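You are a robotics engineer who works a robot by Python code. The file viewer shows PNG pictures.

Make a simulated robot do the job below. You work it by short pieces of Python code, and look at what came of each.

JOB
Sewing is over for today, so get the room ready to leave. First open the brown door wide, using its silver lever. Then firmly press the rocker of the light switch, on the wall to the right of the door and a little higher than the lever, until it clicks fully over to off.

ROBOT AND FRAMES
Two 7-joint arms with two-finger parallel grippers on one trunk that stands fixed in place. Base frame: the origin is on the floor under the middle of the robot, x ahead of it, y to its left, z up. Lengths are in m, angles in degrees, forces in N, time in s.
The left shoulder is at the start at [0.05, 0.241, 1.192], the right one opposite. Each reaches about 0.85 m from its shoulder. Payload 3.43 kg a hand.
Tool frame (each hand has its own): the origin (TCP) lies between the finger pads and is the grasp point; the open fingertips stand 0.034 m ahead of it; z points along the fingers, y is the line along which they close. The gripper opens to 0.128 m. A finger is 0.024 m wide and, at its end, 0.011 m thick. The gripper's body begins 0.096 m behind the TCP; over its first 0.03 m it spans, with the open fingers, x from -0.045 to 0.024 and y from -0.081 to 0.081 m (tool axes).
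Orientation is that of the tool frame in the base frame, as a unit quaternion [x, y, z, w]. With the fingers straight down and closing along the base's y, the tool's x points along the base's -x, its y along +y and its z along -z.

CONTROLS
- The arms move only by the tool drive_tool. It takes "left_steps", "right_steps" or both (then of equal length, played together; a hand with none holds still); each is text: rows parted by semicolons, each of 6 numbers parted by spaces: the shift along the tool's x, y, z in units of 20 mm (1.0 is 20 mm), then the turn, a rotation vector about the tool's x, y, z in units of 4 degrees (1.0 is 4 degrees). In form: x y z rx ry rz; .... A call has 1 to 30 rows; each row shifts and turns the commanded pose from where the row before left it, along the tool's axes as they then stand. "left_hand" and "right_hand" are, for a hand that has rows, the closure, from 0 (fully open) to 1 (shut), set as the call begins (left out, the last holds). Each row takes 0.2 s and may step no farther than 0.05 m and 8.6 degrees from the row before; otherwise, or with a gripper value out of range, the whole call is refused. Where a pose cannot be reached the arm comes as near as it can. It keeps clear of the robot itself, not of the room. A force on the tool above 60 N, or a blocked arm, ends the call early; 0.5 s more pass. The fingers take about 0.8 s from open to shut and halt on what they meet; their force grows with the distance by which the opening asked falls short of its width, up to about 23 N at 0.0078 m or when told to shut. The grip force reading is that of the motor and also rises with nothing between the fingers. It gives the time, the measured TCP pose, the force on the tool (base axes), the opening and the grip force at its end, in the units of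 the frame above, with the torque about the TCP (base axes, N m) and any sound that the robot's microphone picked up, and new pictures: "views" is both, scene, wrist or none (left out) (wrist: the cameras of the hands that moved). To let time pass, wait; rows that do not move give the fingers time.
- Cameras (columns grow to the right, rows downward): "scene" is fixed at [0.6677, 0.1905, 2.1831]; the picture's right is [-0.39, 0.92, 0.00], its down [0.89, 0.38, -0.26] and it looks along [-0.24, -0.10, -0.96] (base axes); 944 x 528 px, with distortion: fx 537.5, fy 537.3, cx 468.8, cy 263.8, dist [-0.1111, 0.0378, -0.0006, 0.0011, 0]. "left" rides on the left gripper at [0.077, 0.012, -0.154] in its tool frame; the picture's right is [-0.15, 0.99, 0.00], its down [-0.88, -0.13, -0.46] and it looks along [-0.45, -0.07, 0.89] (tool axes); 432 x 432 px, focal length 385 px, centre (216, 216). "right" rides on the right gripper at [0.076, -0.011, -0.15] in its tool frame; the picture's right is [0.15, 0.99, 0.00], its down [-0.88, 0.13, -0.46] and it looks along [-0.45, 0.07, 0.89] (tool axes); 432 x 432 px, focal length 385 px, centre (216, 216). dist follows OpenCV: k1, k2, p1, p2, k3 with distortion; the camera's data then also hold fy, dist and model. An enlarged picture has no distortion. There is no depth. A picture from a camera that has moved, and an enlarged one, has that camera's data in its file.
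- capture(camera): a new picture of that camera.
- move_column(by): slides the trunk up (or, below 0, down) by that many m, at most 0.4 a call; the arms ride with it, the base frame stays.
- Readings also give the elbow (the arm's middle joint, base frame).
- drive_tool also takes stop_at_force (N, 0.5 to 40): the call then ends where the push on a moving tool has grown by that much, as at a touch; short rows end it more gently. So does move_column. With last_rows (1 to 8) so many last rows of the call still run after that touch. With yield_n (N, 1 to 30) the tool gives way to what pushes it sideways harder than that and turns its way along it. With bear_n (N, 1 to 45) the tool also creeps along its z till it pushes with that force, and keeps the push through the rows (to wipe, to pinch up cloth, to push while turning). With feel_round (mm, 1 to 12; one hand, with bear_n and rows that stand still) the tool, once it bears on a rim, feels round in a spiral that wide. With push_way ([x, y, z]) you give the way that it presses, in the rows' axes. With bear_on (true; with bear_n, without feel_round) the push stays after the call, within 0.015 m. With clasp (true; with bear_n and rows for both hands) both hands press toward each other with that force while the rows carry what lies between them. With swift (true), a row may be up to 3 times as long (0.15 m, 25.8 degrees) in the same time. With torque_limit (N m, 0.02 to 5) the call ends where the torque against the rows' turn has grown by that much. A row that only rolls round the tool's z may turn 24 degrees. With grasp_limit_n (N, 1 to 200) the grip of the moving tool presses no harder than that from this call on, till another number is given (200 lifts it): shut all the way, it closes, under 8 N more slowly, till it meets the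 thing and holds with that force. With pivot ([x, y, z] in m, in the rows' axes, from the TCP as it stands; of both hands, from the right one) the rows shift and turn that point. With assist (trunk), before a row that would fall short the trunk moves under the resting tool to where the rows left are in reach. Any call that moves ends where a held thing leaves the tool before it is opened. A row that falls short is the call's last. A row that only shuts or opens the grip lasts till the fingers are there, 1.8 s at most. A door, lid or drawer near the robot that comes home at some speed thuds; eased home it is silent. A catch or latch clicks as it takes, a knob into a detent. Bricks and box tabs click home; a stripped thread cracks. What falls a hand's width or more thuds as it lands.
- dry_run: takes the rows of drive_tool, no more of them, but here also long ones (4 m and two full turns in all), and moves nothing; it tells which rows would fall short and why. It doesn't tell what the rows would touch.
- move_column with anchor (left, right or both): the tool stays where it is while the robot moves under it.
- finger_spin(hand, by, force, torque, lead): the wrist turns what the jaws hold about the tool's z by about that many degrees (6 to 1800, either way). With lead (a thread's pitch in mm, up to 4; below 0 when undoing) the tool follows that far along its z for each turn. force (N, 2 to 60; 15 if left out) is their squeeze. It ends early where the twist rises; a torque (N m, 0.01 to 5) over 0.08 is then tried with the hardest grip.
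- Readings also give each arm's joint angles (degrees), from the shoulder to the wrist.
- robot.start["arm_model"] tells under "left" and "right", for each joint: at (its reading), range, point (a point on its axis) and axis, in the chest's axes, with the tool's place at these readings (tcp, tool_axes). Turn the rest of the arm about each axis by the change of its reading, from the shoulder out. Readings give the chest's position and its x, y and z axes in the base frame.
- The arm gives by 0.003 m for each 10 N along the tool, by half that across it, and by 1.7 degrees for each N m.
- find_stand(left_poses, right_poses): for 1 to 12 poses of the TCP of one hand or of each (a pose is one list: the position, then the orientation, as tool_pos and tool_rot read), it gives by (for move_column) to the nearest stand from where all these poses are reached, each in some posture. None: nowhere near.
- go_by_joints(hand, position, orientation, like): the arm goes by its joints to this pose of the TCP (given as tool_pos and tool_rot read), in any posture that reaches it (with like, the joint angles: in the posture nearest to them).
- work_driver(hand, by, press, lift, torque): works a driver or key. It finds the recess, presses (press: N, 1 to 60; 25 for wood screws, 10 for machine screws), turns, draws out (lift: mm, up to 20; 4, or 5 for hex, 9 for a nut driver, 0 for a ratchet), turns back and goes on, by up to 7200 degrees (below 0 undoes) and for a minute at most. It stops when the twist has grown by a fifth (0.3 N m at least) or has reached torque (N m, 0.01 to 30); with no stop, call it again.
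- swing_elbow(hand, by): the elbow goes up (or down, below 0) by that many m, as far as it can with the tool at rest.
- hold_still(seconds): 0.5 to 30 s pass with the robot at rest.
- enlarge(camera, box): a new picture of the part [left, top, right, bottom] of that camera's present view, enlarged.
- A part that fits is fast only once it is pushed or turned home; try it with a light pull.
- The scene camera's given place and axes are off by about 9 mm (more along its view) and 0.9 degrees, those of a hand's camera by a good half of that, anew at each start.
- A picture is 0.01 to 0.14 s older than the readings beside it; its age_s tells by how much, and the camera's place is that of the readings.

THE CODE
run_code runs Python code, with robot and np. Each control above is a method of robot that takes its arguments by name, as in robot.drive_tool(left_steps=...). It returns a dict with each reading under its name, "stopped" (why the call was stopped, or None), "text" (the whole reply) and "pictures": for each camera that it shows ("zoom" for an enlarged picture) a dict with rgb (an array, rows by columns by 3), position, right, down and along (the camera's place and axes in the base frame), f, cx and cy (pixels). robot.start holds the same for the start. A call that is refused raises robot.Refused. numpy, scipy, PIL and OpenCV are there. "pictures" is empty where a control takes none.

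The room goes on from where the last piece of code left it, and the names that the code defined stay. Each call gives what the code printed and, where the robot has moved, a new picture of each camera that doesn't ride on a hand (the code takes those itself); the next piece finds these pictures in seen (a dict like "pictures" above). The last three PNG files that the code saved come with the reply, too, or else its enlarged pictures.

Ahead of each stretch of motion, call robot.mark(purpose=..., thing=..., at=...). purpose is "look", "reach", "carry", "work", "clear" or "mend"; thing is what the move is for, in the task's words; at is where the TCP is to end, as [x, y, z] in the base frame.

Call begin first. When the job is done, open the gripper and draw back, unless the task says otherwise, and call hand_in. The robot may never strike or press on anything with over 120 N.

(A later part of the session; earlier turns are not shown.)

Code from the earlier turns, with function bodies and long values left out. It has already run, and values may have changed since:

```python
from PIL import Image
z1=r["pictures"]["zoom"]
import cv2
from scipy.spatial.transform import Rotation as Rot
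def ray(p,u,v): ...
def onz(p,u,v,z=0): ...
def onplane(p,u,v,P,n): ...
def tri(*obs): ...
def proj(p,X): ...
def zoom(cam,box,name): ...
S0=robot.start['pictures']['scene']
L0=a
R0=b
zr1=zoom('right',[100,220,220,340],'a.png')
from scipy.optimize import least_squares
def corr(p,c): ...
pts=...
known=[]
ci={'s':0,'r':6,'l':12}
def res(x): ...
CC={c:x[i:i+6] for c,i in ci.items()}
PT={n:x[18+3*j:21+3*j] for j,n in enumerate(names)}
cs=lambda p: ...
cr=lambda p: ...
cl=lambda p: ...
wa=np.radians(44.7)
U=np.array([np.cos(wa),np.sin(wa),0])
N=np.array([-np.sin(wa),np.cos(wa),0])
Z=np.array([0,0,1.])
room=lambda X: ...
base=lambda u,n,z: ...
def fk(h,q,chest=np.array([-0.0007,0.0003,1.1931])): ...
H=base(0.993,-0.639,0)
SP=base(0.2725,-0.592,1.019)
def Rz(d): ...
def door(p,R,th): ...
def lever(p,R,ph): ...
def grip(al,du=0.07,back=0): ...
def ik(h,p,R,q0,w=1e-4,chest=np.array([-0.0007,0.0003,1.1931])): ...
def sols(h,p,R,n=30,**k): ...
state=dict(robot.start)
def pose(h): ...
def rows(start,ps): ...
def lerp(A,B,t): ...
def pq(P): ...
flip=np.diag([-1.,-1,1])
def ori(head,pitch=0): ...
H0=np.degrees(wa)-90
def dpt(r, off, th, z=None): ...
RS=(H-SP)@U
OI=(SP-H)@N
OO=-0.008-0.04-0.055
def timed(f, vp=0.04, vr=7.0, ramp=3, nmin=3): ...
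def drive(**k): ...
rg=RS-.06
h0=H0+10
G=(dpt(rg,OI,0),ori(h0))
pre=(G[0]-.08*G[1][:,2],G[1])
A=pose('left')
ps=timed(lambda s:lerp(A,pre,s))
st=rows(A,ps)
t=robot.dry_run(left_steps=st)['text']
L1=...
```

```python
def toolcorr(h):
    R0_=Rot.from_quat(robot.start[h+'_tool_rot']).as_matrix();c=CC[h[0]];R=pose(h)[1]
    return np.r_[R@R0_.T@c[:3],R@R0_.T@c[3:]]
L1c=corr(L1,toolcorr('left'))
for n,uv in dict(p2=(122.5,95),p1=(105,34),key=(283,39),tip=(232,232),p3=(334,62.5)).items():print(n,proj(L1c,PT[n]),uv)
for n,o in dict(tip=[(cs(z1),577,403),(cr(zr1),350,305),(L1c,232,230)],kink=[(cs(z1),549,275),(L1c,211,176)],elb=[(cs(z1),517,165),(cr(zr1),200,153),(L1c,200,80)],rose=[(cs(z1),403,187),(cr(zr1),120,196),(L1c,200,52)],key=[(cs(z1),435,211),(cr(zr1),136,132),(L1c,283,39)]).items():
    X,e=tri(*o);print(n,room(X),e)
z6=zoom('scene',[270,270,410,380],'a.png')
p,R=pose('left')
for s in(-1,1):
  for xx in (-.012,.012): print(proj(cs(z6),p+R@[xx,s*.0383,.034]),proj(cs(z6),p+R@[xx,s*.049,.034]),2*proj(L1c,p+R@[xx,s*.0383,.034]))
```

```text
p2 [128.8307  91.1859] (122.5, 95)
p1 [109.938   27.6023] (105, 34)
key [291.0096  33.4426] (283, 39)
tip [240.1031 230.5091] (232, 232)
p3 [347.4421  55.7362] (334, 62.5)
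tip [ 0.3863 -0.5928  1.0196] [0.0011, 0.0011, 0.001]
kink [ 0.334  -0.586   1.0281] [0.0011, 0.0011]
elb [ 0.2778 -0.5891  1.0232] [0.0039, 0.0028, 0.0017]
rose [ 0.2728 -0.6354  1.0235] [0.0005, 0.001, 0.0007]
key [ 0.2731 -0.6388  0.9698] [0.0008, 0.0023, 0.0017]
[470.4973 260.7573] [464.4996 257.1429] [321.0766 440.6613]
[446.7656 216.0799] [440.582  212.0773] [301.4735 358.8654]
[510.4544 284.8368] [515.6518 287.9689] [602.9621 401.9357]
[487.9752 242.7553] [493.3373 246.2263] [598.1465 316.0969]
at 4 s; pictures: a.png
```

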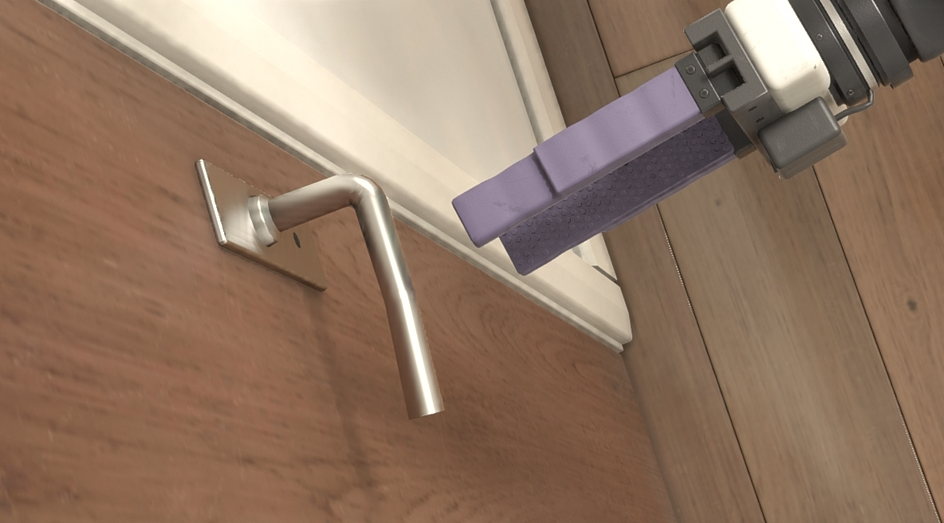

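```python
Rs={h:Rot.from_quat(robot.start[h+'_tool_rot']).as_matrix() for h in('left','right')}
Ps={h:np.array(robot.start[h+'_tool_pos']) for h in('left','right')}
L1['M']=pose('left')[1]@Rs['left'].T
def cc(p,c):
    M=p.get('M',np.eye(3));return corr(p,np.r_[M@c[:3],M@c[3:]])
for n,uv in dict(p2=(122.5,95),p1=(105,34),key=(283,39),tip=(232,230),p3=(334,62.5)).items():pts[n][1].append(('l',L1,*uv))
pts['kink']=(0,[('s',z1,549,275),('l',L1,211,176)])
pts['rose']=(0,[('s',z1,403,187),('r',zr1,120,196),('l',L1,200,52)])
p,R=pose('left')
known+=[('s',z6,(453,202),p+R@[.012,-.049,.034]),('s',z6,(477,247),p+R@[-.012,-.049,.034]),('s',z6,(521,274),p+R@[-.012,.0383,.034])]
known+=[('l',L1,(148.5,220.5),p+R@[-.012,-.0383,.034]),('l',L1,(138.5,182.5),p+R@[.012,-.0383,.034]),('l',L1,(288,161),p+R@[.012,.0383,.034])]
known+=[('l',L0,(92,189),Ps['left']+Rs['left']@[.012,-.064,.034]),('l',L0,(102,226),Ps['left']+Rs['left']@[-.012,-.064,.034]),('l',L0,(340,153),Ps['left']+Rs['left']@[.012,.064,.034])]
known+=[('r',R0,(106,153),Ps['right']+Rs['right']@[.012,-.064,.034]),('r',R0,(341,187),Ps['right']+Rs['right']@[.012,.064,.034]),('r',R0,(331,225),Ps['right']+Rs['right']@[-.012,.064,.034])]
def BA():
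    global CC,PT
    names=list(pts)
    x0=np.r_[np.zeros(18),np.concatenate([tri(*[o[1:] for o in pts[n][1]])[0] for n in names])]
    def res(x):
        r=[]
        for c,i in ci.items():
            k=1 if c=='s' else .6
            r+=list(x[i:i+3]/np.radians(.7*k))+list(x[i+3:i+6]/(.007*k))
        for j,n in enumerate(names):
            X=x[18+3*j:21+3*j]
            if pts[n][0]:r.append(X[2]/.002)
            for c,p,u,v in pts[n][1]:
                r+=list((proj(cc(p,x[ci[c]:ci[c]+6]),X)-[u,v])/p['f']/np.hypot(.0012,.001/np.linalg.norm(X-p['position'])))
        for c,p,uv,X in known:
            r+=list((proj(cc(p,x[ci[c]:ci[c]+6]),X)-uv)/p['f']/(.002 if c=='s' else .006))
        return np.array(r)
    sol=least_squares(res,x0);x=sol.x;print(sol.cost,sol.fun[-2*len(known):].round(1))
    CC={c:x[i:i+6] for c,i in ci.items()}
    for c in CC:print(c,np.degrees(CC[c][:3]),CC[c][3:])
    PT={n:x[18+3*j:21+3*j] for j,n in enumerate(names)}
    for n in PT:print(n,room(PT[n]))
BA()
cs=lambda p:cc(p,CC['s']);cr=lambda p:cc(p,CC['r']);cl=lambda p:cc(p,CC['l'])
```

```text
37.816084449101005 [ 1.3 -1.2 -0.  -1.5  0.5 -1.2 -1.6 -1.1 -1.1  0.5 -1.2  0.4 -0.8  0.5
  1.4  0.6  1.3 -0.5  0.4 -0.3 -0.2 -0.4  0.9  0.6 -1.9  0.1 -0.2  0.3
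  1.  -0.2  0.  -0.1]
s [-0.8829 -0.8165  1.2321] [-0.015   0.0002  0.009 ]
r [-0.5992 -0.4636 -0.211 ] [-0.0077 -0.0029  0.0082]
l [ 0.0702  0.4055 -0.1309] [-0.0036  0.0011 -0.0016]
F1 [ 0.5679 -0.5853 -0.0002]
F2 [ 0.2685 -0.4054 -0.    ]
F4 [ 0.7563 -0.44   -0.    ]
F5 [ 0.7562 -0.3023  0.    ]
F6 [ 0.5563 -0.3009  0.0001]
F7 [ 0.5561 -0.1628  0.0001]
C [ 1.299  -0.6341 -0.    ]
F8 [ 1.1818 -0.4444  0.    ]
F9 [ 1.1844 -0.5793 -0.0002]
AH [ 1.0066 -0.6532  0.0002]
AL [ 0.2173 -0.6556 -0.    ]
tip [ 0.3918 -0.5979  1.0156]
key [ 0.2762 -0.6456  0.9651]
p1 [ 0.2555 -0.6468  1.078 ]
p2 [ 0.2956 -0.6464  1.0784]
p3 [ 0.2966 -0.6471  0.9309]
hinge [ 1.0005 -0.647   0.2528]
kink [ 0.3371 -0.5907  1.0235]
rose [ 0.2755 -0.642   1.0199]
at 4 s; pictures: none, as the robot has not moved
```

```python
H=base(1.000,-0.646,0);SP=base(0.276,-0.591,1.020)
RS=(H-SP)@U;OI=(SP-H)@N
G=(base(0.337,-0.591,1.0235),ori(h0))
A=pose('left');ps=timed(lambda s:lerp(A,G,s),vp=.025,ramp=2);print(len(ps))
r=drive(left_steps=rows(A,ps))
if not r['stopped']:
    r=drive(left_steps='0 0 0 0 0 0',left_hand=1.0,views='wrist')
    Image.fromarray(r['pictures']['left']['rgb']).resize((648,648),Image.LANCZOS).save('a.png')
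    z7=zoom('scene',[270,270,410,380],'b.png');print(room(pose('left')[0]))
```

```text
6
t: 6.0
left_tool_pos: [0.6557, -0.181, 1.025]
left_tool_rot: [-0.324, 0.629, -0.628, 0.325]
left_force: [-1.1, -0.2, 0.3]
left_wrist_torque: [0.03, 0.01, 0.03]
left_gripper_width: 0.0765
left_gripper_force: 0.0
left_joint angles: [89.8, -6.5, -124.6, 67.3, -22.9, -45.3, -132.4]
left_elbow: [0.3525, 0.1894, 1.1797]
right_tool_pos: [0.3357, -0.1606, 1.379]
right_tool_rot: [0.0, 1.0, 0.0, 0.0]
right_force: [-0.1, -0.2, 0.4]
right_wrist_torque: [0.0, 0.03, 0.03]
right_gripper_width: 0.1278
right_gripper_force: 0.1
right_joint angles: [163.9, 21.6, -121.7, 71.8, -27.9, 115.2, -135.3]
right_elbow: [0.142, -0.338, 1.4694]
left joints allow a turn about the tool's z of: [60.0, -250.0]
trunk travel left (down, up): [-0.363, 0.038]
chest position: [-0.0007, 0.0003, 1.1929]
chest axes: [[1.0, 0.0, 0.0], [0.0, 1.0, 0.0], [0.0, 0.0, 1.0]]
t: 7.7
left_tool_pos: [0.6566, -0.1818, 1.0226]
left_tool_rot: [-0.328, 0.63, -0.627, 0.319]
left_force: [-0.9, 1.1, -4.7]
left_mean force: [-0.04, 0.3, -0.52]
left_wrist_torque: [-0.21, 0.19, -0.03]
left_gripper_width: 0.0177
left_gripper_force: 22.6
left_joint angles: [89.8, -6.3, -124.5, 67.7, -22.6, -45.1, -132.3]
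left_elbow: [0.3591, 0.192, 1.1802]
right_tool_pos: [0.3364, -0.1613, 1.379]
right_tool_rot: [0.0, 1.0, 0.0, -0.001]
right_force: [0.7, 0.4, -0.1]
right_mean force: [-0.18, 0.07, -0.13]
right_wrist_torque: [0.0, -0.02, 0.04]
right_gripper_width: 0.1278
right_gripper_force: 0.0
right_joint angles: [163.8, 21.6, -121.7, 71.7, -27.8, 115.2, -135.3]
right_elbow: [0.142, -0.338, 1.4694]
left joints allow a turn about the tool's z of: [60.0, -250.0]
trunk travel left (down, up): [-0.363, 0.038]
chest position: [0.001, -0.0011, 1.191]
chest axes: [[1.0, 0.0, -0.0013], [0.0, 1.0, 0.0002], [0.0013, -0.0002, 1.0]]
[ 0.3388 -0.5911  1.0226]
at 8 s; pictures: scene, a.png, b.png
```

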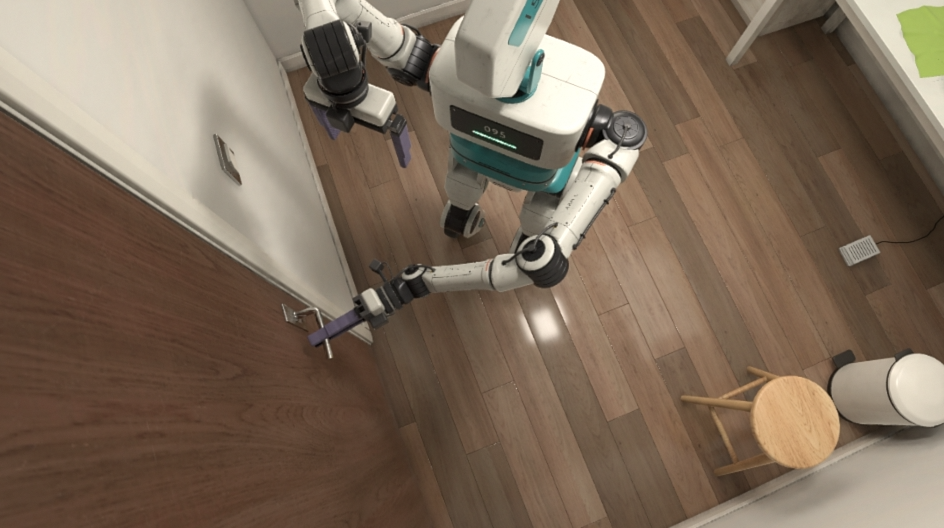

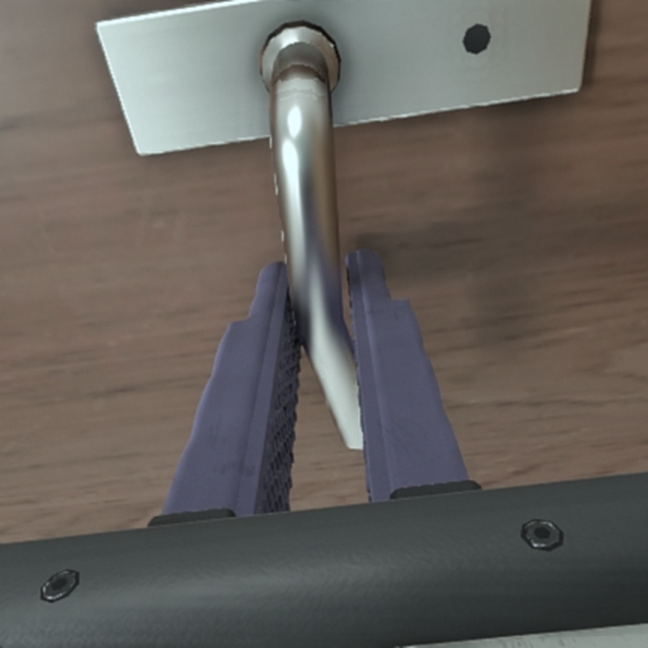

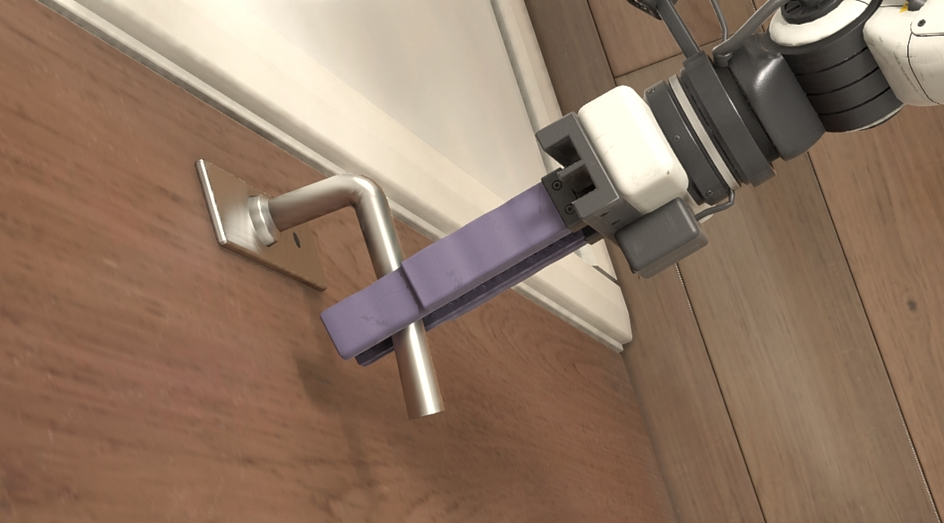

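```python
def brief(r,h='left'):
    print({k:r[k] for k in r if k.startswith(h) and 'joints' not in k},r['stopped'],[l for l in r['text'].split('\n') if not l.startswith(('left_','right_','chest','trunk'))])
def drive(h='left',**k):
    r=robot.drive_tool(**k);state.update(r);brief(r,h);return r
robot.mark(purpose='work',thing='silver lever of the brown door',at=[float(v) for v in lever(*G,40)[0]])
ps=[lever(*G,a) for a in (3,8,13,18,23,27)]
r=drive(left_steps=rows(G,ps),stop_at_force=32,views='wrist')
print(room(pose('left')[0]),room(ps[-1][0]))
Image.fromarray(r['pictures']['left']['rgb']).resize((648,648),Image.LANCZOS).save('a.png')
z7=zoom('scene',[270,270,410,380],'b.png')
```

```text
{'left_tool_pos': [0.6538, -0.1828, 0.9999], 'left_tool_rot': [0.474, -0.559, 0.662, -0.158], 'left_force': [1.2, 3.0, 0.9], 'left_wrist_torque': [0.12, -0.13, -0.02], 'left_gripper_width': 0.0166, 'left_gripper_force': 23.1, 'left_joint angles': [83.1, -3.6, -115.5, 66.2, -23.6, -39.1, -116.5], 'left_elbow': [0.3531, 0.2022, 1.1462]} None ['t: 9.4', "left joints allow a turn about the tool's z of: [80.0, -220.0]"]
[ 0.3361 -0.5898  0.9999] [ 0.3319 -0.591   0.9954]
at 9 s; pictures: scene, a.png, b.png
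```

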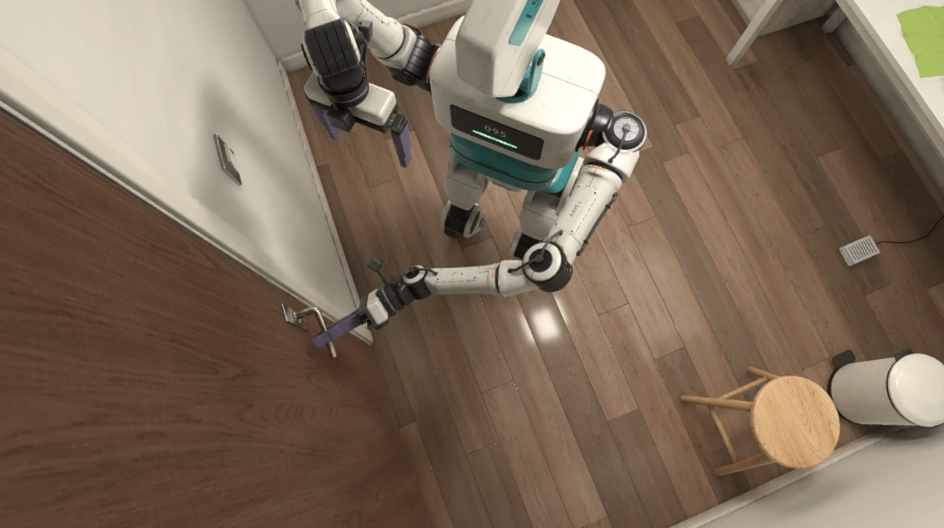

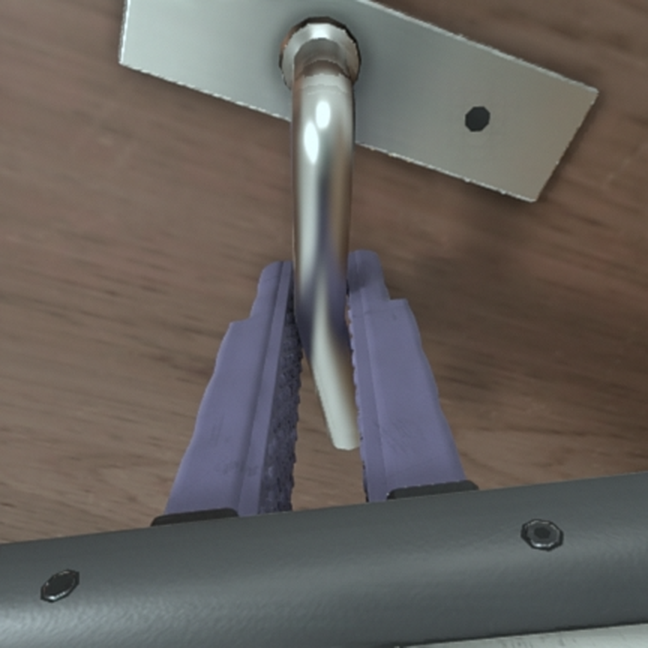

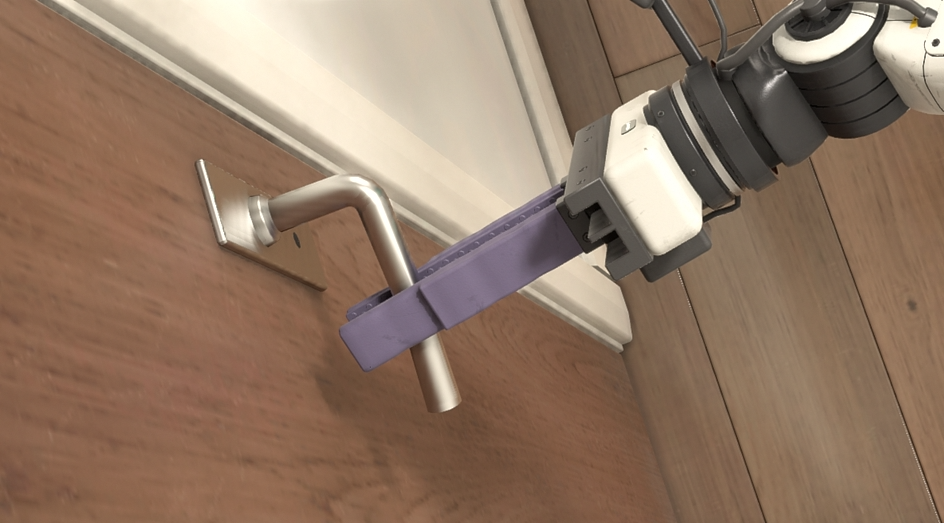

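```python
C0=lever(*G,27)
ps=[lever(*G,a) for a in (30,33,36,39,42,45,48,50)]
r=drive(left_steps=rows(C0,ps),stop_at_force=9,views='wrist')
p,R=pose('left');print(room(p),room(ps[-1][0]),np.degrees(room(Rot.from_matrix(R@G[1].T).as_rotvec())))
Image.fromarray(r['pictures']['left']['rgb']).resize((648,648),Image.LANCZOS).save('a.png')
z7=zoom('scene',[270,270,410,380],'b.png')
```

```text
{'left_tool_pos': [0.6474, -0.1917, 0.9801], 'left_tool_rot': [0.575, -0.482, 0.661, -0.02], 'left_force': [3.5, 6.5, 1.8], 'left_wrist_torque': [0.46, -0.48, 0.02], 'left_gripper_width': 0.0179, 'left_gripper_force': 23.1, 'left_joint angles': [77.6, -2.2, -107.9, 65.4, -23.3, -34.0, -105.0], 'left_elbow': [0.3532, 0.2106, 1.1173]} None ['t: 11.4', "left joints allow a turn about the tool's z of: [110.0, -190.0]"]
[ 0.3253 -0.5916  0.9801] [ 0.3179 -0.591   0.9755] [-0.4468 48.6962  0.2811]
at 11 s; pictures: scene, a.png, b.png
```

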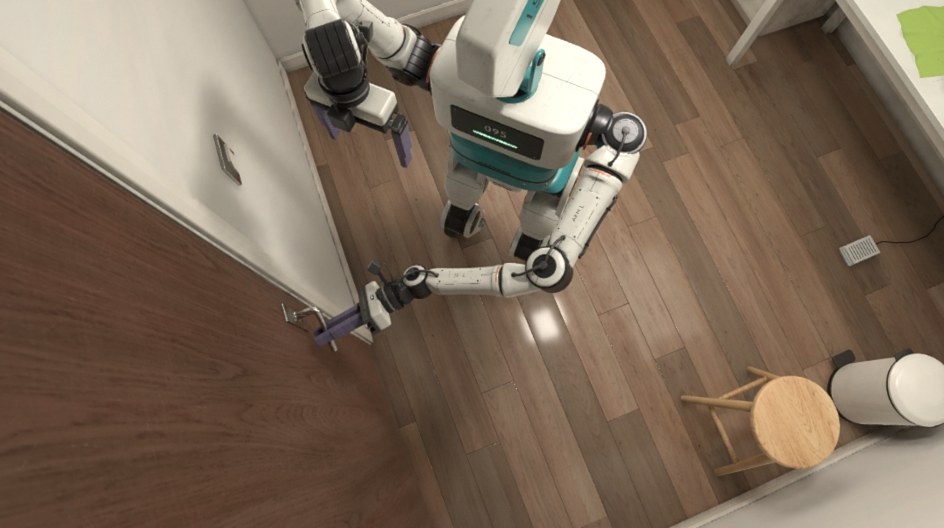

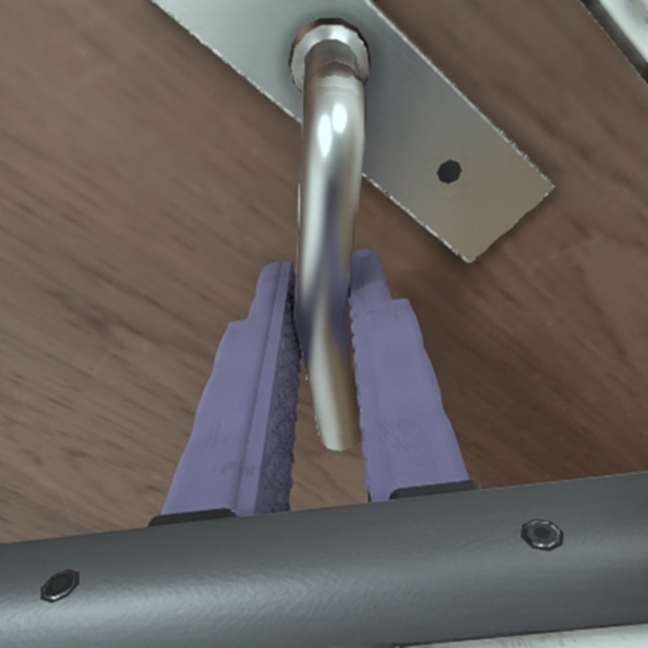

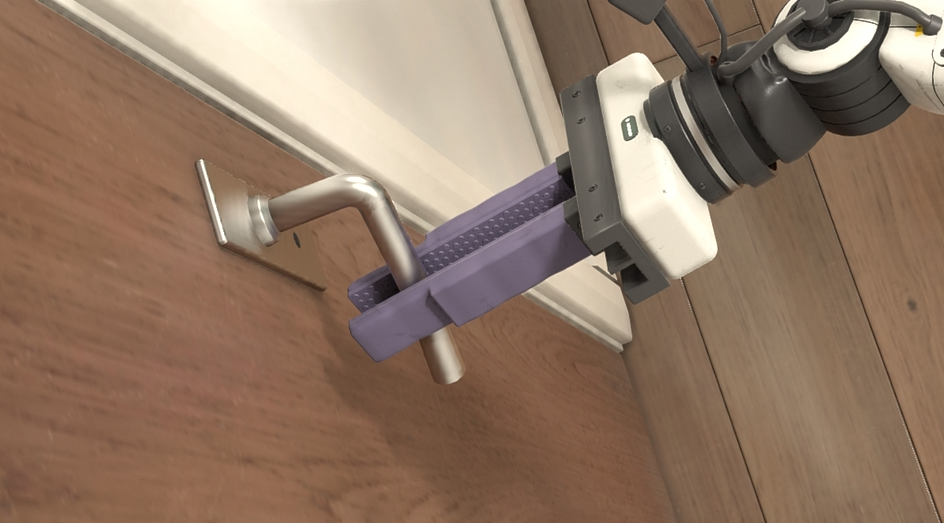

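```python
C0=lever(*G,50)
robot.mark(purpose='work',thing='brown door, by its silver lever',at=[float(v) for v in door(*G,66)[0]])
ps=[door(*C0,t) for t in (.4,.9,1.5,2.2,3.0)]
r=drive(left_steps=rows(C0,ps),stop_at_force=22,views='wrist')
p,R=pose('left');print(room(p),room(ps[-1][0]),np.degrees(room(Rot.from_matrix(R@G[1].T).as_rotvec())))
Image.fromarray(r['pictures']['left']['rgb']).resize((648,648),Image.LANCZOS).save('a.png')
z7=zoom('scene',[270,270,410,380],'b.png')
```

```text
{'left_tool_pos': [0.6228, -0.1617, 0.9811], 'left_tool_rot': [0.562, -0.497, 0.661, -0.002], 'left_force': [5.7, 5.4, 1.5], 'left_wrist_torque': [0.23, -0.42, -0.15], 'left_gripper_width': 0.0177, 'left_gripper_force': 23.2, 'left_joint angles': [78.1, 5.9, -108.0, 76.6, -26.6, -34.6, -104.3], 'left_elbow': [0.3549, 0.2532, 1.1254]} None ['t: 13.3', "left joints allow a turn about the tool's z of: [110.0, -230.0]"]
[ 0.3289 -0.553   0.9811] [ 0.3217 -0.5554  0.9755] [ 0.8737 48.7404 -2.5948]
at 13 s; pictures: scene, a.png, b.png
```

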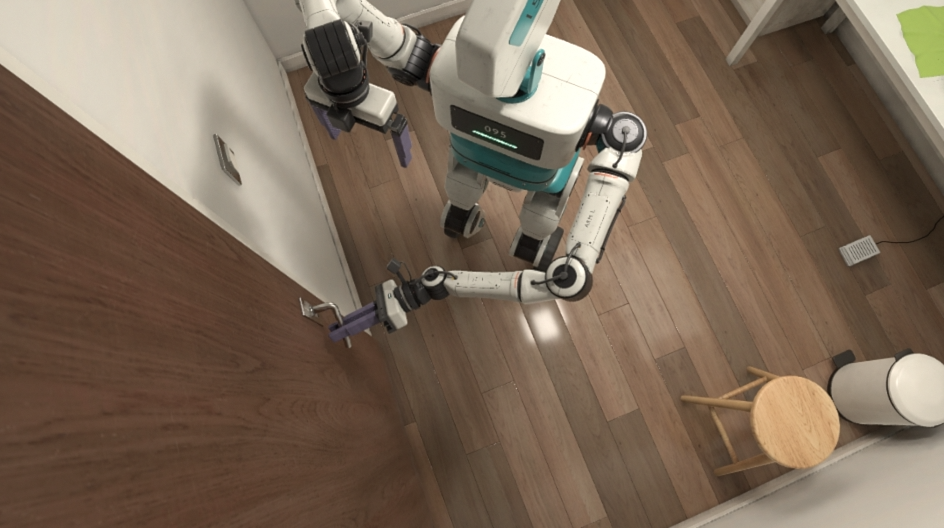

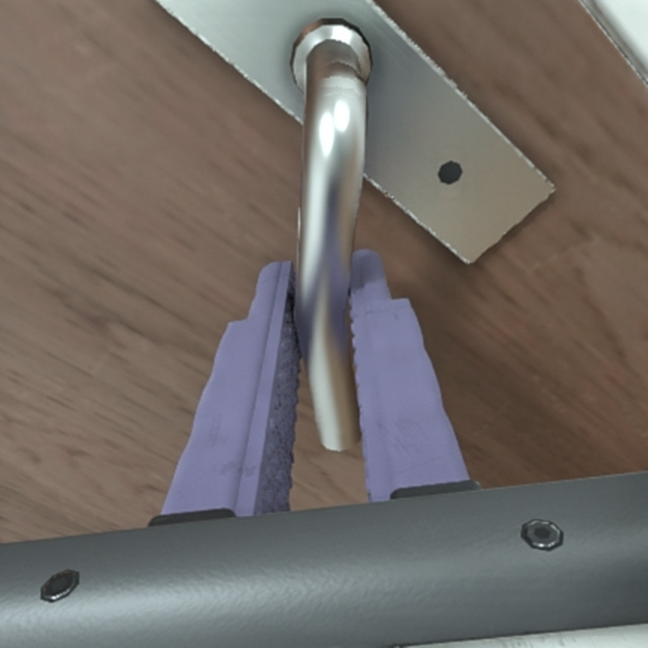

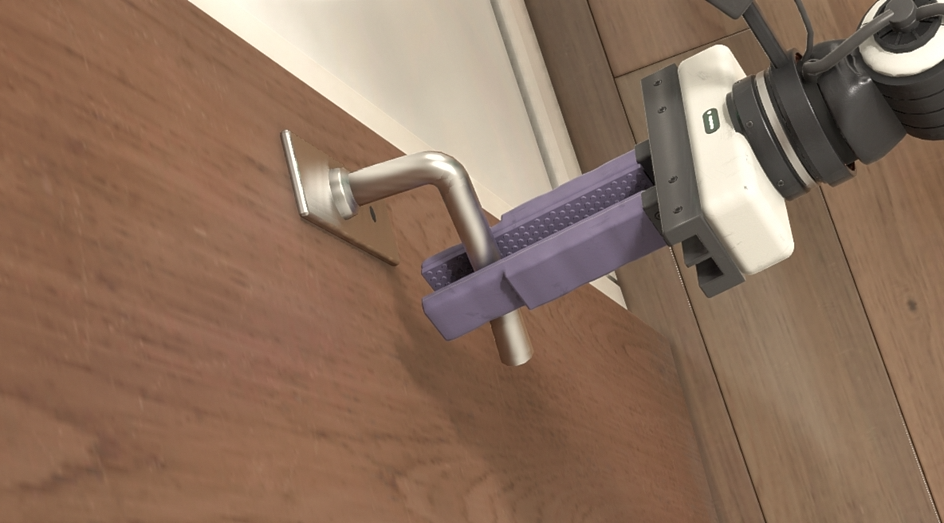

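```python
def swing(t):
    if t<=15:
        return door(*lever(*G,np.interp(t,[3.5,15],[50,2])),t)
    p,R=door(*lever(*G,2),t)
    hd=np.interp(t,[15,66],[h0-15,-40])
    ax=R[:,1]*-1
    return p,Rot.from_rotvec(ax*np.radians(hd-(h0-t))).as_matrix()@R
ts=[3.6,4.6,6,7.5,9,10.5,12,13.5,15,17,19,21,23,25,27,28.8,30.3,31.4,32]
C0=swing(3);ps=[swing(t) for t in ts]
t=robot.dry_run(left_steps=rows(C0,ps+[swing(t) for t in (40,50,60,66)]))['text'];print(t)
if 'every row' in t:
    r=drive(left_steps=rows(C0,ps),views='wrist')
    p,R=pose('left');print(p,ps[-1][0],room(door(p,R,-32)[0]))
    Image.fromarray(r['pictures']['left']['rgb']).resize((648,648),Image.LANCZOS).save('a.png')
    R2=robot.capture(camera='right')['pictures']['right'];Image.fromarray(R2['rgb']).resize((864,864),Image.LANCZOS).save('b.png')
```

```text
every row is in reach
{'left_tool_pos': [0.5067, 0.153, 1.0224], 'left_tool_rot': [-0.277, 0.658, -0.657, 0.241], 'left_force': [-1.5, -0.9, 0.3], 'left_wrist_torque': [-0.15, 0.45, -0.14], 'left_gripper_width': 0.0173, 'left_gripper_force': 23.2, 'left_joint angles': [89.6, 68.8, -123.2, 118.1, -92.9, -28.7, -100.1], 'left_elbow': [0.1793, 0.523, 1.1849]} None ['t: 17.8', "left joints allow a turn about the tool's z of: [70.0, -270.0]", 'heard: thud']
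[0.5067 0.153  1.0224] [0.5064 0.1521 1.0214] [ 0.3376 -0.5902  1.0224]
at 18 s; pictures: scene, a.png, b.png
```

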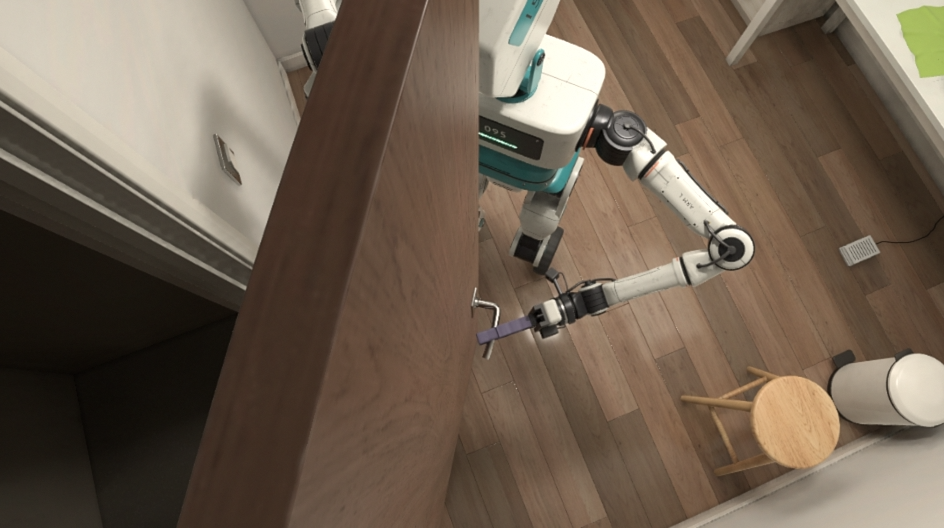

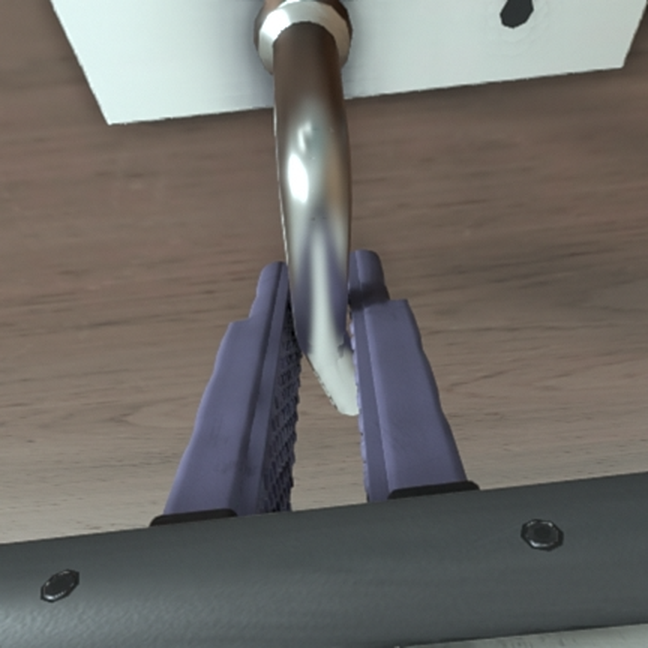

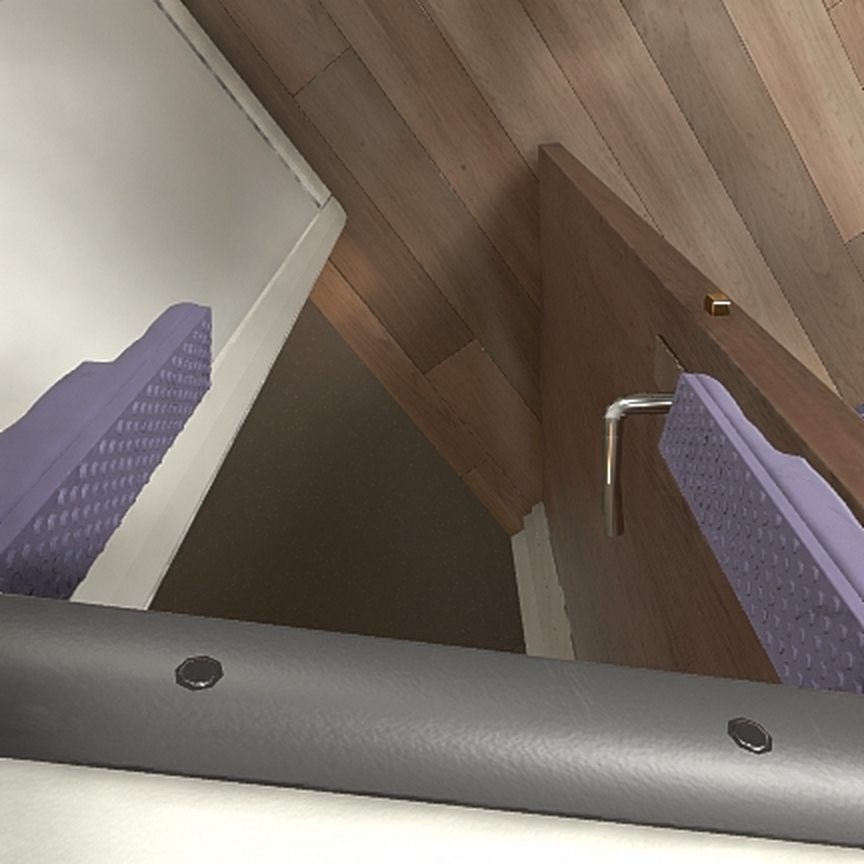

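```python
print({k:state[k] for k in state if k.startswith('right')})
def dfr(X,th):
    v=Rz(th)@(X-H);return np.array([-v@U,v@N,X[2]])
for n,uv,z in [('outer elbow',(614/2,408/2),1.02),('outer tip',(614/2,533/2),1.016),('latch',(717/2,300/2),1.025),('edge out',(540/2,145/2),.008),('edge in',(558/2,143/2),.008)]:
    print(n,dfr(onz(cr(R2),*uv,z),32))
S1=seen['scene']
d=np.abs(cv2.GaussianBlur(S1['rgb'],(5,5),0).astype(int)-cv2.GaussianBlur(S0['rgb'],(5,5),0).astype(int)).max(2)
Image.fromarray(np.clip(d*5,0,255).astype('uint8')).save('a.png')
```

```text
{'right_tool_pos': [0.3359, -0.1607, 1.3799], 'right_tool_rot': [0.0, 1.0, 0.0, 0.0], 'right_force': [0.1, -0.7, -0.3], 'right_wrist_torque': [-0.03, 0.01, 0.03], 'right_gripper_width': 0.1278, 'right_gripper_force': 0.1, 'right_joint angles': [163.8, 21.6, -121.7, 71.7, -27.9, 115.3, -135.3], 'right_elbow': [0.143, -0.3392, 1.4721], 'right_mean force': [-0.18, 0.07, -0.13]}
outer elbow [ 0.7236 -0.0978  1.02  ]
outer tip [ 0.6073 -0.0936  1.016 ]
latch [ 0.8037 -0.0308  1.025 ]
edge out [ 0.7769 -0.0367  0.008 ]
edge in [ 0.7778 -0.0031  0.008 ]
at 18 s; pictures: a.png
```

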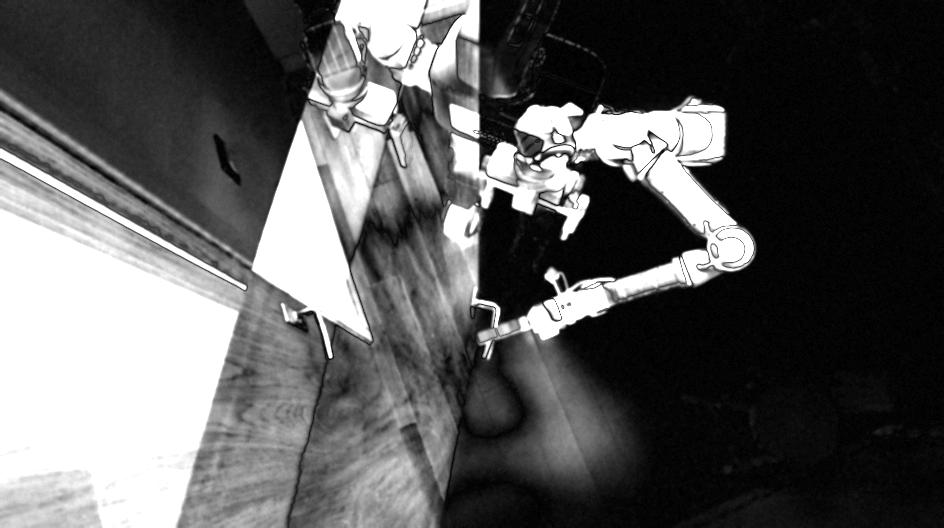

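```python
ts=[32.6,33.7,35.3]+list(np.linspace(37.3,61,13))+[62.8,64.3,65.4,66]
C0=swing(32);ps=[swing(t) for t in ts]
t=robot.dry_run(left_steps=rows(C0,ps))['text'];print(t)
if 'every row' in t:
    r=drive(left_steps=rows(C0,ps),views='wrist')
    p,R=pose('left');print(p,ps[-1][0],dfr(p,66))
    L3=r['pictures']['left'];Image.fromarray(L3['rgb']).resize((648,648),Image.LANCZOS).save('a.png')
    z8=zoom('scene',[520,260,760,420],'b.png')
```

```text
every row is in reach
{'left_tool_pos': [0.5702, 0.5371, 1.0206], 'left_tool_rot': [-0.299, 0.652, -0.636, 0.283], 'left_force': [6.2, -4.0, -0.4], 'left_wrist_torque': [0.13, 0.37, -0.56], 'left_gripper_width': 0.0202, 'left_gripper_force': 22.9, 'left_joint angles': [81.0, 67.6, -122.7, 39.3, -143.3, -77.4, -27.2], 'left_elbow': [0.1779, 0.5231, 1.1588]} None ['t: 22.2', "left joints allow a turn about the tool's z of: [150.0, -200.0]"]
[0.5702 0.5371 1.0206] [0.5675 0.5363 1.0214] [0.6607 0.0567 1.0206]
at 22 s; pictures: scene, a.png, b.png
```

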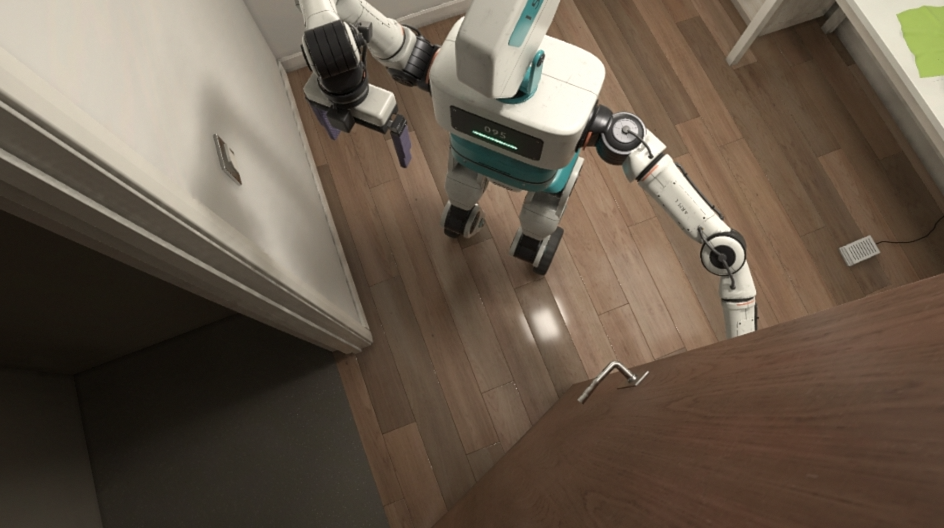

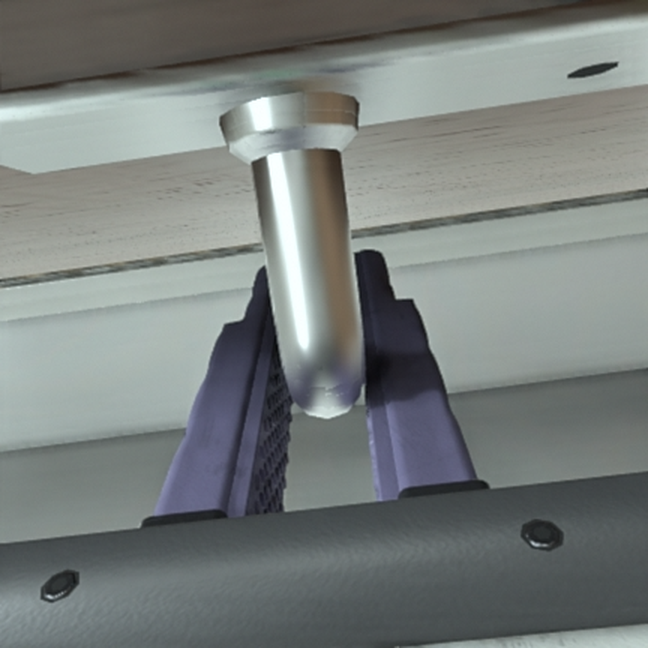

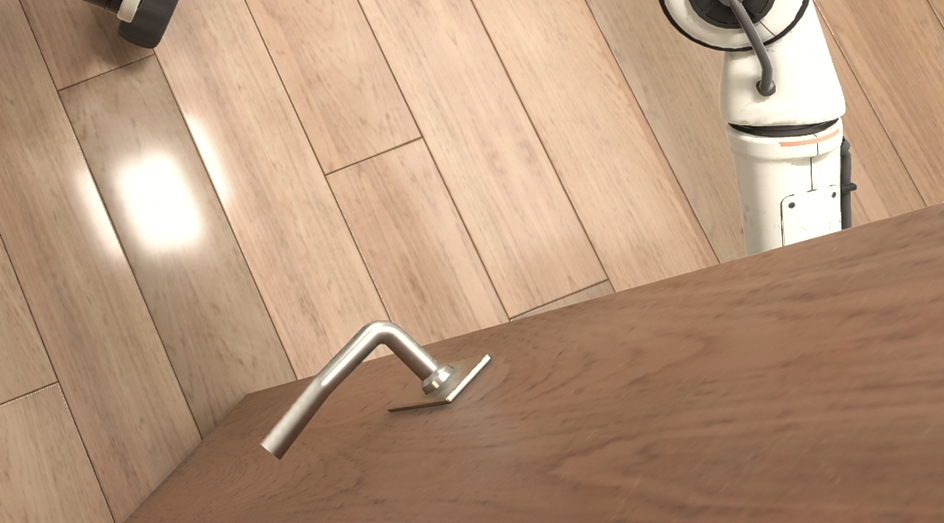

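```python
for n,uv,z in [('elbow',(381,330),1.02),('kink',(323,383),1.0235),('tip',(270,451),1.016),('rose',(438,380),1.02),('plate a',(488,356),1.078),('plate b',(449,401),1.078),('edge floor',(246,394),.008)]:
    print(n,dfr(onz(cs(z8),*uv,z),66))
from scipy.interpolate import CubicSpline,PchipInterpolator
C0=swing(66)
W=np.array([[.663,.055,-40],[.74,.075,-37],[.83,.062,-30],[.866,-.01,-21],[.848,-.085,-11],[.77,-.118,-4],[.665,-.100,-3]])
sw=np.r_[0,np.cumsum(np.linalg.norm(np.diff(W[:,:2],axis=0),axis=1))];sw/=sw[-1]
sp=CubicSpline(sw,W,bc_type='natural')
def around(s):
    r_,o,hd=sp(s);P=(dpt(r_,o,66,1.0214),ori(hd))
    k=max(0,1-s*4);E=Rot.from_matrix(ori(-40).T@C0[1]).as_rotvec()
    return P[0],P[1]@Rot.from_rotvec(E*k).as_matrix()
ps=timed(around,vp=.03,ramp=2);print(len(ps))
# plan-view clearance of the hand from leaf and latch
hp=[(x,z) for x in(-.012,.012) for z in np.linspace(-.096,.034,8)]+[(x,z) for x in(-.05,.03) for z in(-.096,-.14)]+[(.077+a,-.154+b) for a in(-.018,.018) for b in(-.018,.018)]
def clear(P,th):
    m=9
    for x,z in hp:
        r_,o,_=dfr(P[0]+P[1]@[x,0,z],th)
        m=min(m,np.hypot(max(r_-.80,0),max(o+.0,-.045-o,0)))
    return m
print([round(clear(P,66),3) for P in ps])
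push=[(dpt(.665,-.100,t,1.0214),ori(np.interp(t,[66,88],[-3,-18]))) for t in (72,80,88)]
print(robot.dry_run(left_steps=rows(C0,ps+push))['text'])
push=[door(*ps[-1],t-66) for t in (72,80,84,88)]
print(robot.dry_run(left_steps=rows(C0,ps+push))['text'])
q=np.array(state['left_joint angles'])
for P in ps+push:
    q,e=ik('left',*P,q);print(q.round(0),round(e,4),fk('left',q)[2][3].round(2))
```

```text
elbow [ 0.7277 -0.0925  1.02  ]
kink [ 0.6729 -0.0967  1.0235]
tip [ 0.6158 -0.0907  1.016 ]
rose [ 0.7301 -0.0436  1.02  ]
plate a [ 0.7509 -0.0407  1.078 ]
plate b [ 0.7117 -0.0395  1.078 ]
edge floor [ 0.7807 -0.0341  0.008 ]
20
[np.float64(0.033), np.float64(0.042), np.float64(0.05), np.float64(0.056), np.float64(0.058), np.float64(0.055), np.float64(0.043), np.float64(0.029), np.float64(0.029), np.float64(0.032), np.float64(0.032), np.float64(0.027), np.float64(0.033), np.float64(0.045), np.float64(0.051), np.float64(0.051), np.float64(0.048), np.float64(0.041), np.float64(0.036), np.float64(0.033)]
every row is in reach
left hand would fall short: row 24 (row 24: the arm is stretched; short by 0.009 m and 1.0 degrees; the last pose is in reach with the trunk moved by -0.05 m; with assist the robot looks for a place from which the rows are in reach)
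[  81.   70. -123.   43. -143.  -75.  -29.] 0.0 [0.17 0.53 1.16]
[  81.   72. -123.   43. -143.  -77.  -29.] 0.0 [0.16 0.53 1.17]
[  81.   76. -123.   45. -143.  -78.  -30.] 0.0 [0.14 0.54 1.17]
[  80.   80. -123.   47. -143.  -79.  -31.] 0.0 [0.12 0.54 1.17]
[  81.   84. -123.   51. -144.  -78.  -33.] 0.0 [0.09 0.55 1.17]
[  81.   91. -123.   58. -145.  -76.  -35.] 0.0 [0.06 0.55 1.18]
[  81.   98. -121.   67. -148.  -72.  -37.] 0.0 [0.02 0.55 1.19]
[  81.  106. -119.   78. -149.  -66.  -40.] 0.0 [-0.02  0.54  1.19]
[  80.  113. -119.   89. -148.  -59.  -45.] 0.0 [-0.06  0.53  1.2 ]
[  81.  119. -119.   99. -146.  -53.  -50.] 0.0 [-0.09  0.52  1.2 ]
[  83.  125. -122.  109. -143.  -45.  -56.] 0.0 [-0.11  0.51  1.2 ]
[  88.  129. -125.  119. -140.  -37.  -64.] 0.0 [-0.13  0.49  1.19]
[  96.  133. -130.  126. -136.  -27.  -72.] 0.0 [-0.15  0.48  1.16]
[ 109.  137. -137.  130. -134.  -15.  -79.] 0.0 [-0.15  0.46  1.11]
[ 123.  142. -143.  132. -136.   -3.  -83.] 0.0 [-0.14  0.44  1.05]
[ 136.  147. -147.  132. -121.    9. -103.] 0.0049 [-0.11  0.42  1.  ]
[ 143.  147. -147.  131. -121.   16. -103.] 0.0223 [-0.09  0.42  0.98]
[ 150.  147. -147.  128. -117.   22. -107.] 0.0391 [-0.06  0.42  0.96]
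[ 154.  147. -147.  126. -114.   26. -110.] 0.0504 [-0.05  0.42  0.96]
[ 156.  147. -147.  125. -113.   28. -111.] 0.0563 [-0.04  0.42  0.95]
[ 168.  147. -147.  108.  -90.   35. -138.] 0.0209 [0.01 0.42 0.94]
[ 170.  135. -147.   89.  -63.   41. -159.] 0.046 [0.03 0.47 0.98]
[ 170.  129. -147.   82.  -55.   45. -163.] 0.0783 [0.03 0.49 1.01]
[ 170.  125. -147.   77.  -51.   48. -165.] 0.1168 [0.04 0.5  1.02]
at 22 s; pictures: scene
```

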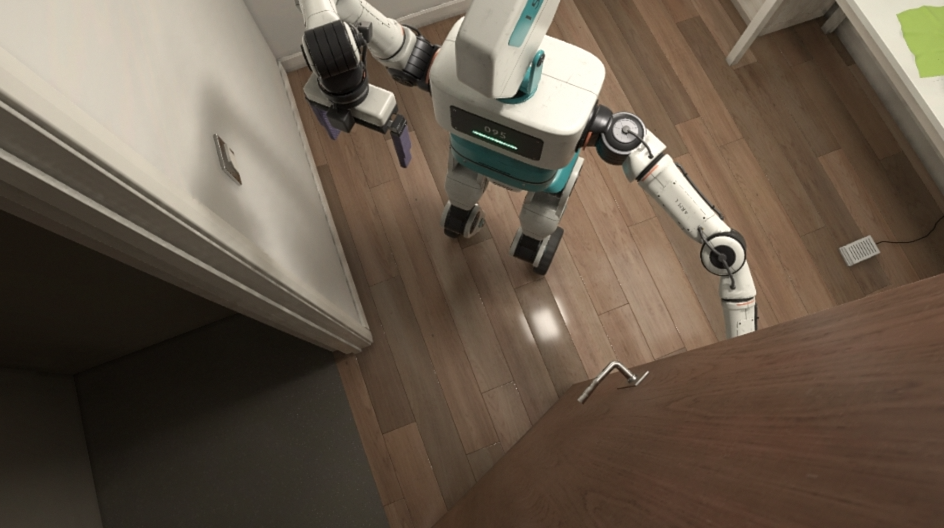

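```python
W=np.array([[.663,.055,-40],[.74,.075,-37],[.832,.062,-30],[.868,-.01,-21],[.85,-.085,-11],[.77,-.117,-4],[.668,-.097,-3]])
sw=np.r_[0,np.cumsum(np.linalg.norm(np.diff(W[:,:2],axis=0),axis=1))];sw/=sw[-1]
sp=CubicSpline(sw,W,bc_type='natural')
G2=around(1.0)
robot.mark(purpose='reach',thing='silver lever on the outer side of the brown door',at=[float(v) for v in G2[0]])
r=drive(left_steps='0 0 0 0 0 0',left_hand=0.5)
z9=robot.enlarge(camera='scene',box=[520,260,760,420])['pictures']['zoom']
m=cv2.matchTemplate(z9['rgb'],z8['rgb'][345:415,400:500],cv2.TM_CCOEFF_NORMED);yy,xx=np.unravel_index(m.argmax(),m.shape);print('door shift px',xx-400,yy-345)
ps=timed(around,vp=.03,ramp=2);st=rows(pose('left'),ps)
t=robot.dry_run(left_steps=st)['text'];print(t)
if abs(xx-400)<12 and 'every row' in t and r['left_gripper_width']>.05:
    r=drive(left_steps=st,views='wrist')
    p,R=pose('left');print(p,ps[-1][0],dfr(p,66))
    Image.fromarray(r['pictures']['left']['rgb']).resize((648,648),Image.LANCZOS).save('a.png')
    z10=zoom('scene',[520,260,760,420],'b.png')
```

```text
{'left_tool_pos': [0.569, 0.5356, 1.0227], 'left_tool_rot': [-0.298, 0.65, -0.638, 0.285], 'left_force': [0.2, 1.0, -0.7], 'left_mean force': [0.41, -0.07, -1.23], 'left_wrist_torque': [0.02, 0.04, -0.01], 'left_gripper_width': 0.064, 'left_gripper_force': 0.0, 'left_joint angles': [80.6, 67.6, -122.5, 39.3, -142.9, -77.4, -27.5], 'left_elbow': [0.1789, 0.5222, 1.1579]} None ['t: 23.9', "left joints allow a turn about the tool's z of: [150.0, -200.0]"]
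door shift px -1 0
every row is in reach
{'left_tool_pos': [0.509, 0.3963, 1.0205], 'left_tool_rot': [-0.495, 0.509, -0.504, 0.493], 'left_force': [0.0, -0.5, 0.0], 'left_wrist_torque': [0.03, -0.02, -0.03], 'left_gripper_width': 0.064, 'left_gripper_force': 0.1, 'left_joint angles': [105.8, 90.4, -142.7, 123.8, -54.7, -46.7, -137.5], 'left_elbow': [0.0597, 0.5497, 1.1759]} None ['t: 29.1', "left joints allow a turn about the tool's z of: [30.0, -310.0]"]
[0.509  0.3963 1.0205] [0.5076 0.3965 1.0214] [ 0.6666 -0.0967  1.0205]
at 29 s; pictures: scene, a.png, b.png
```

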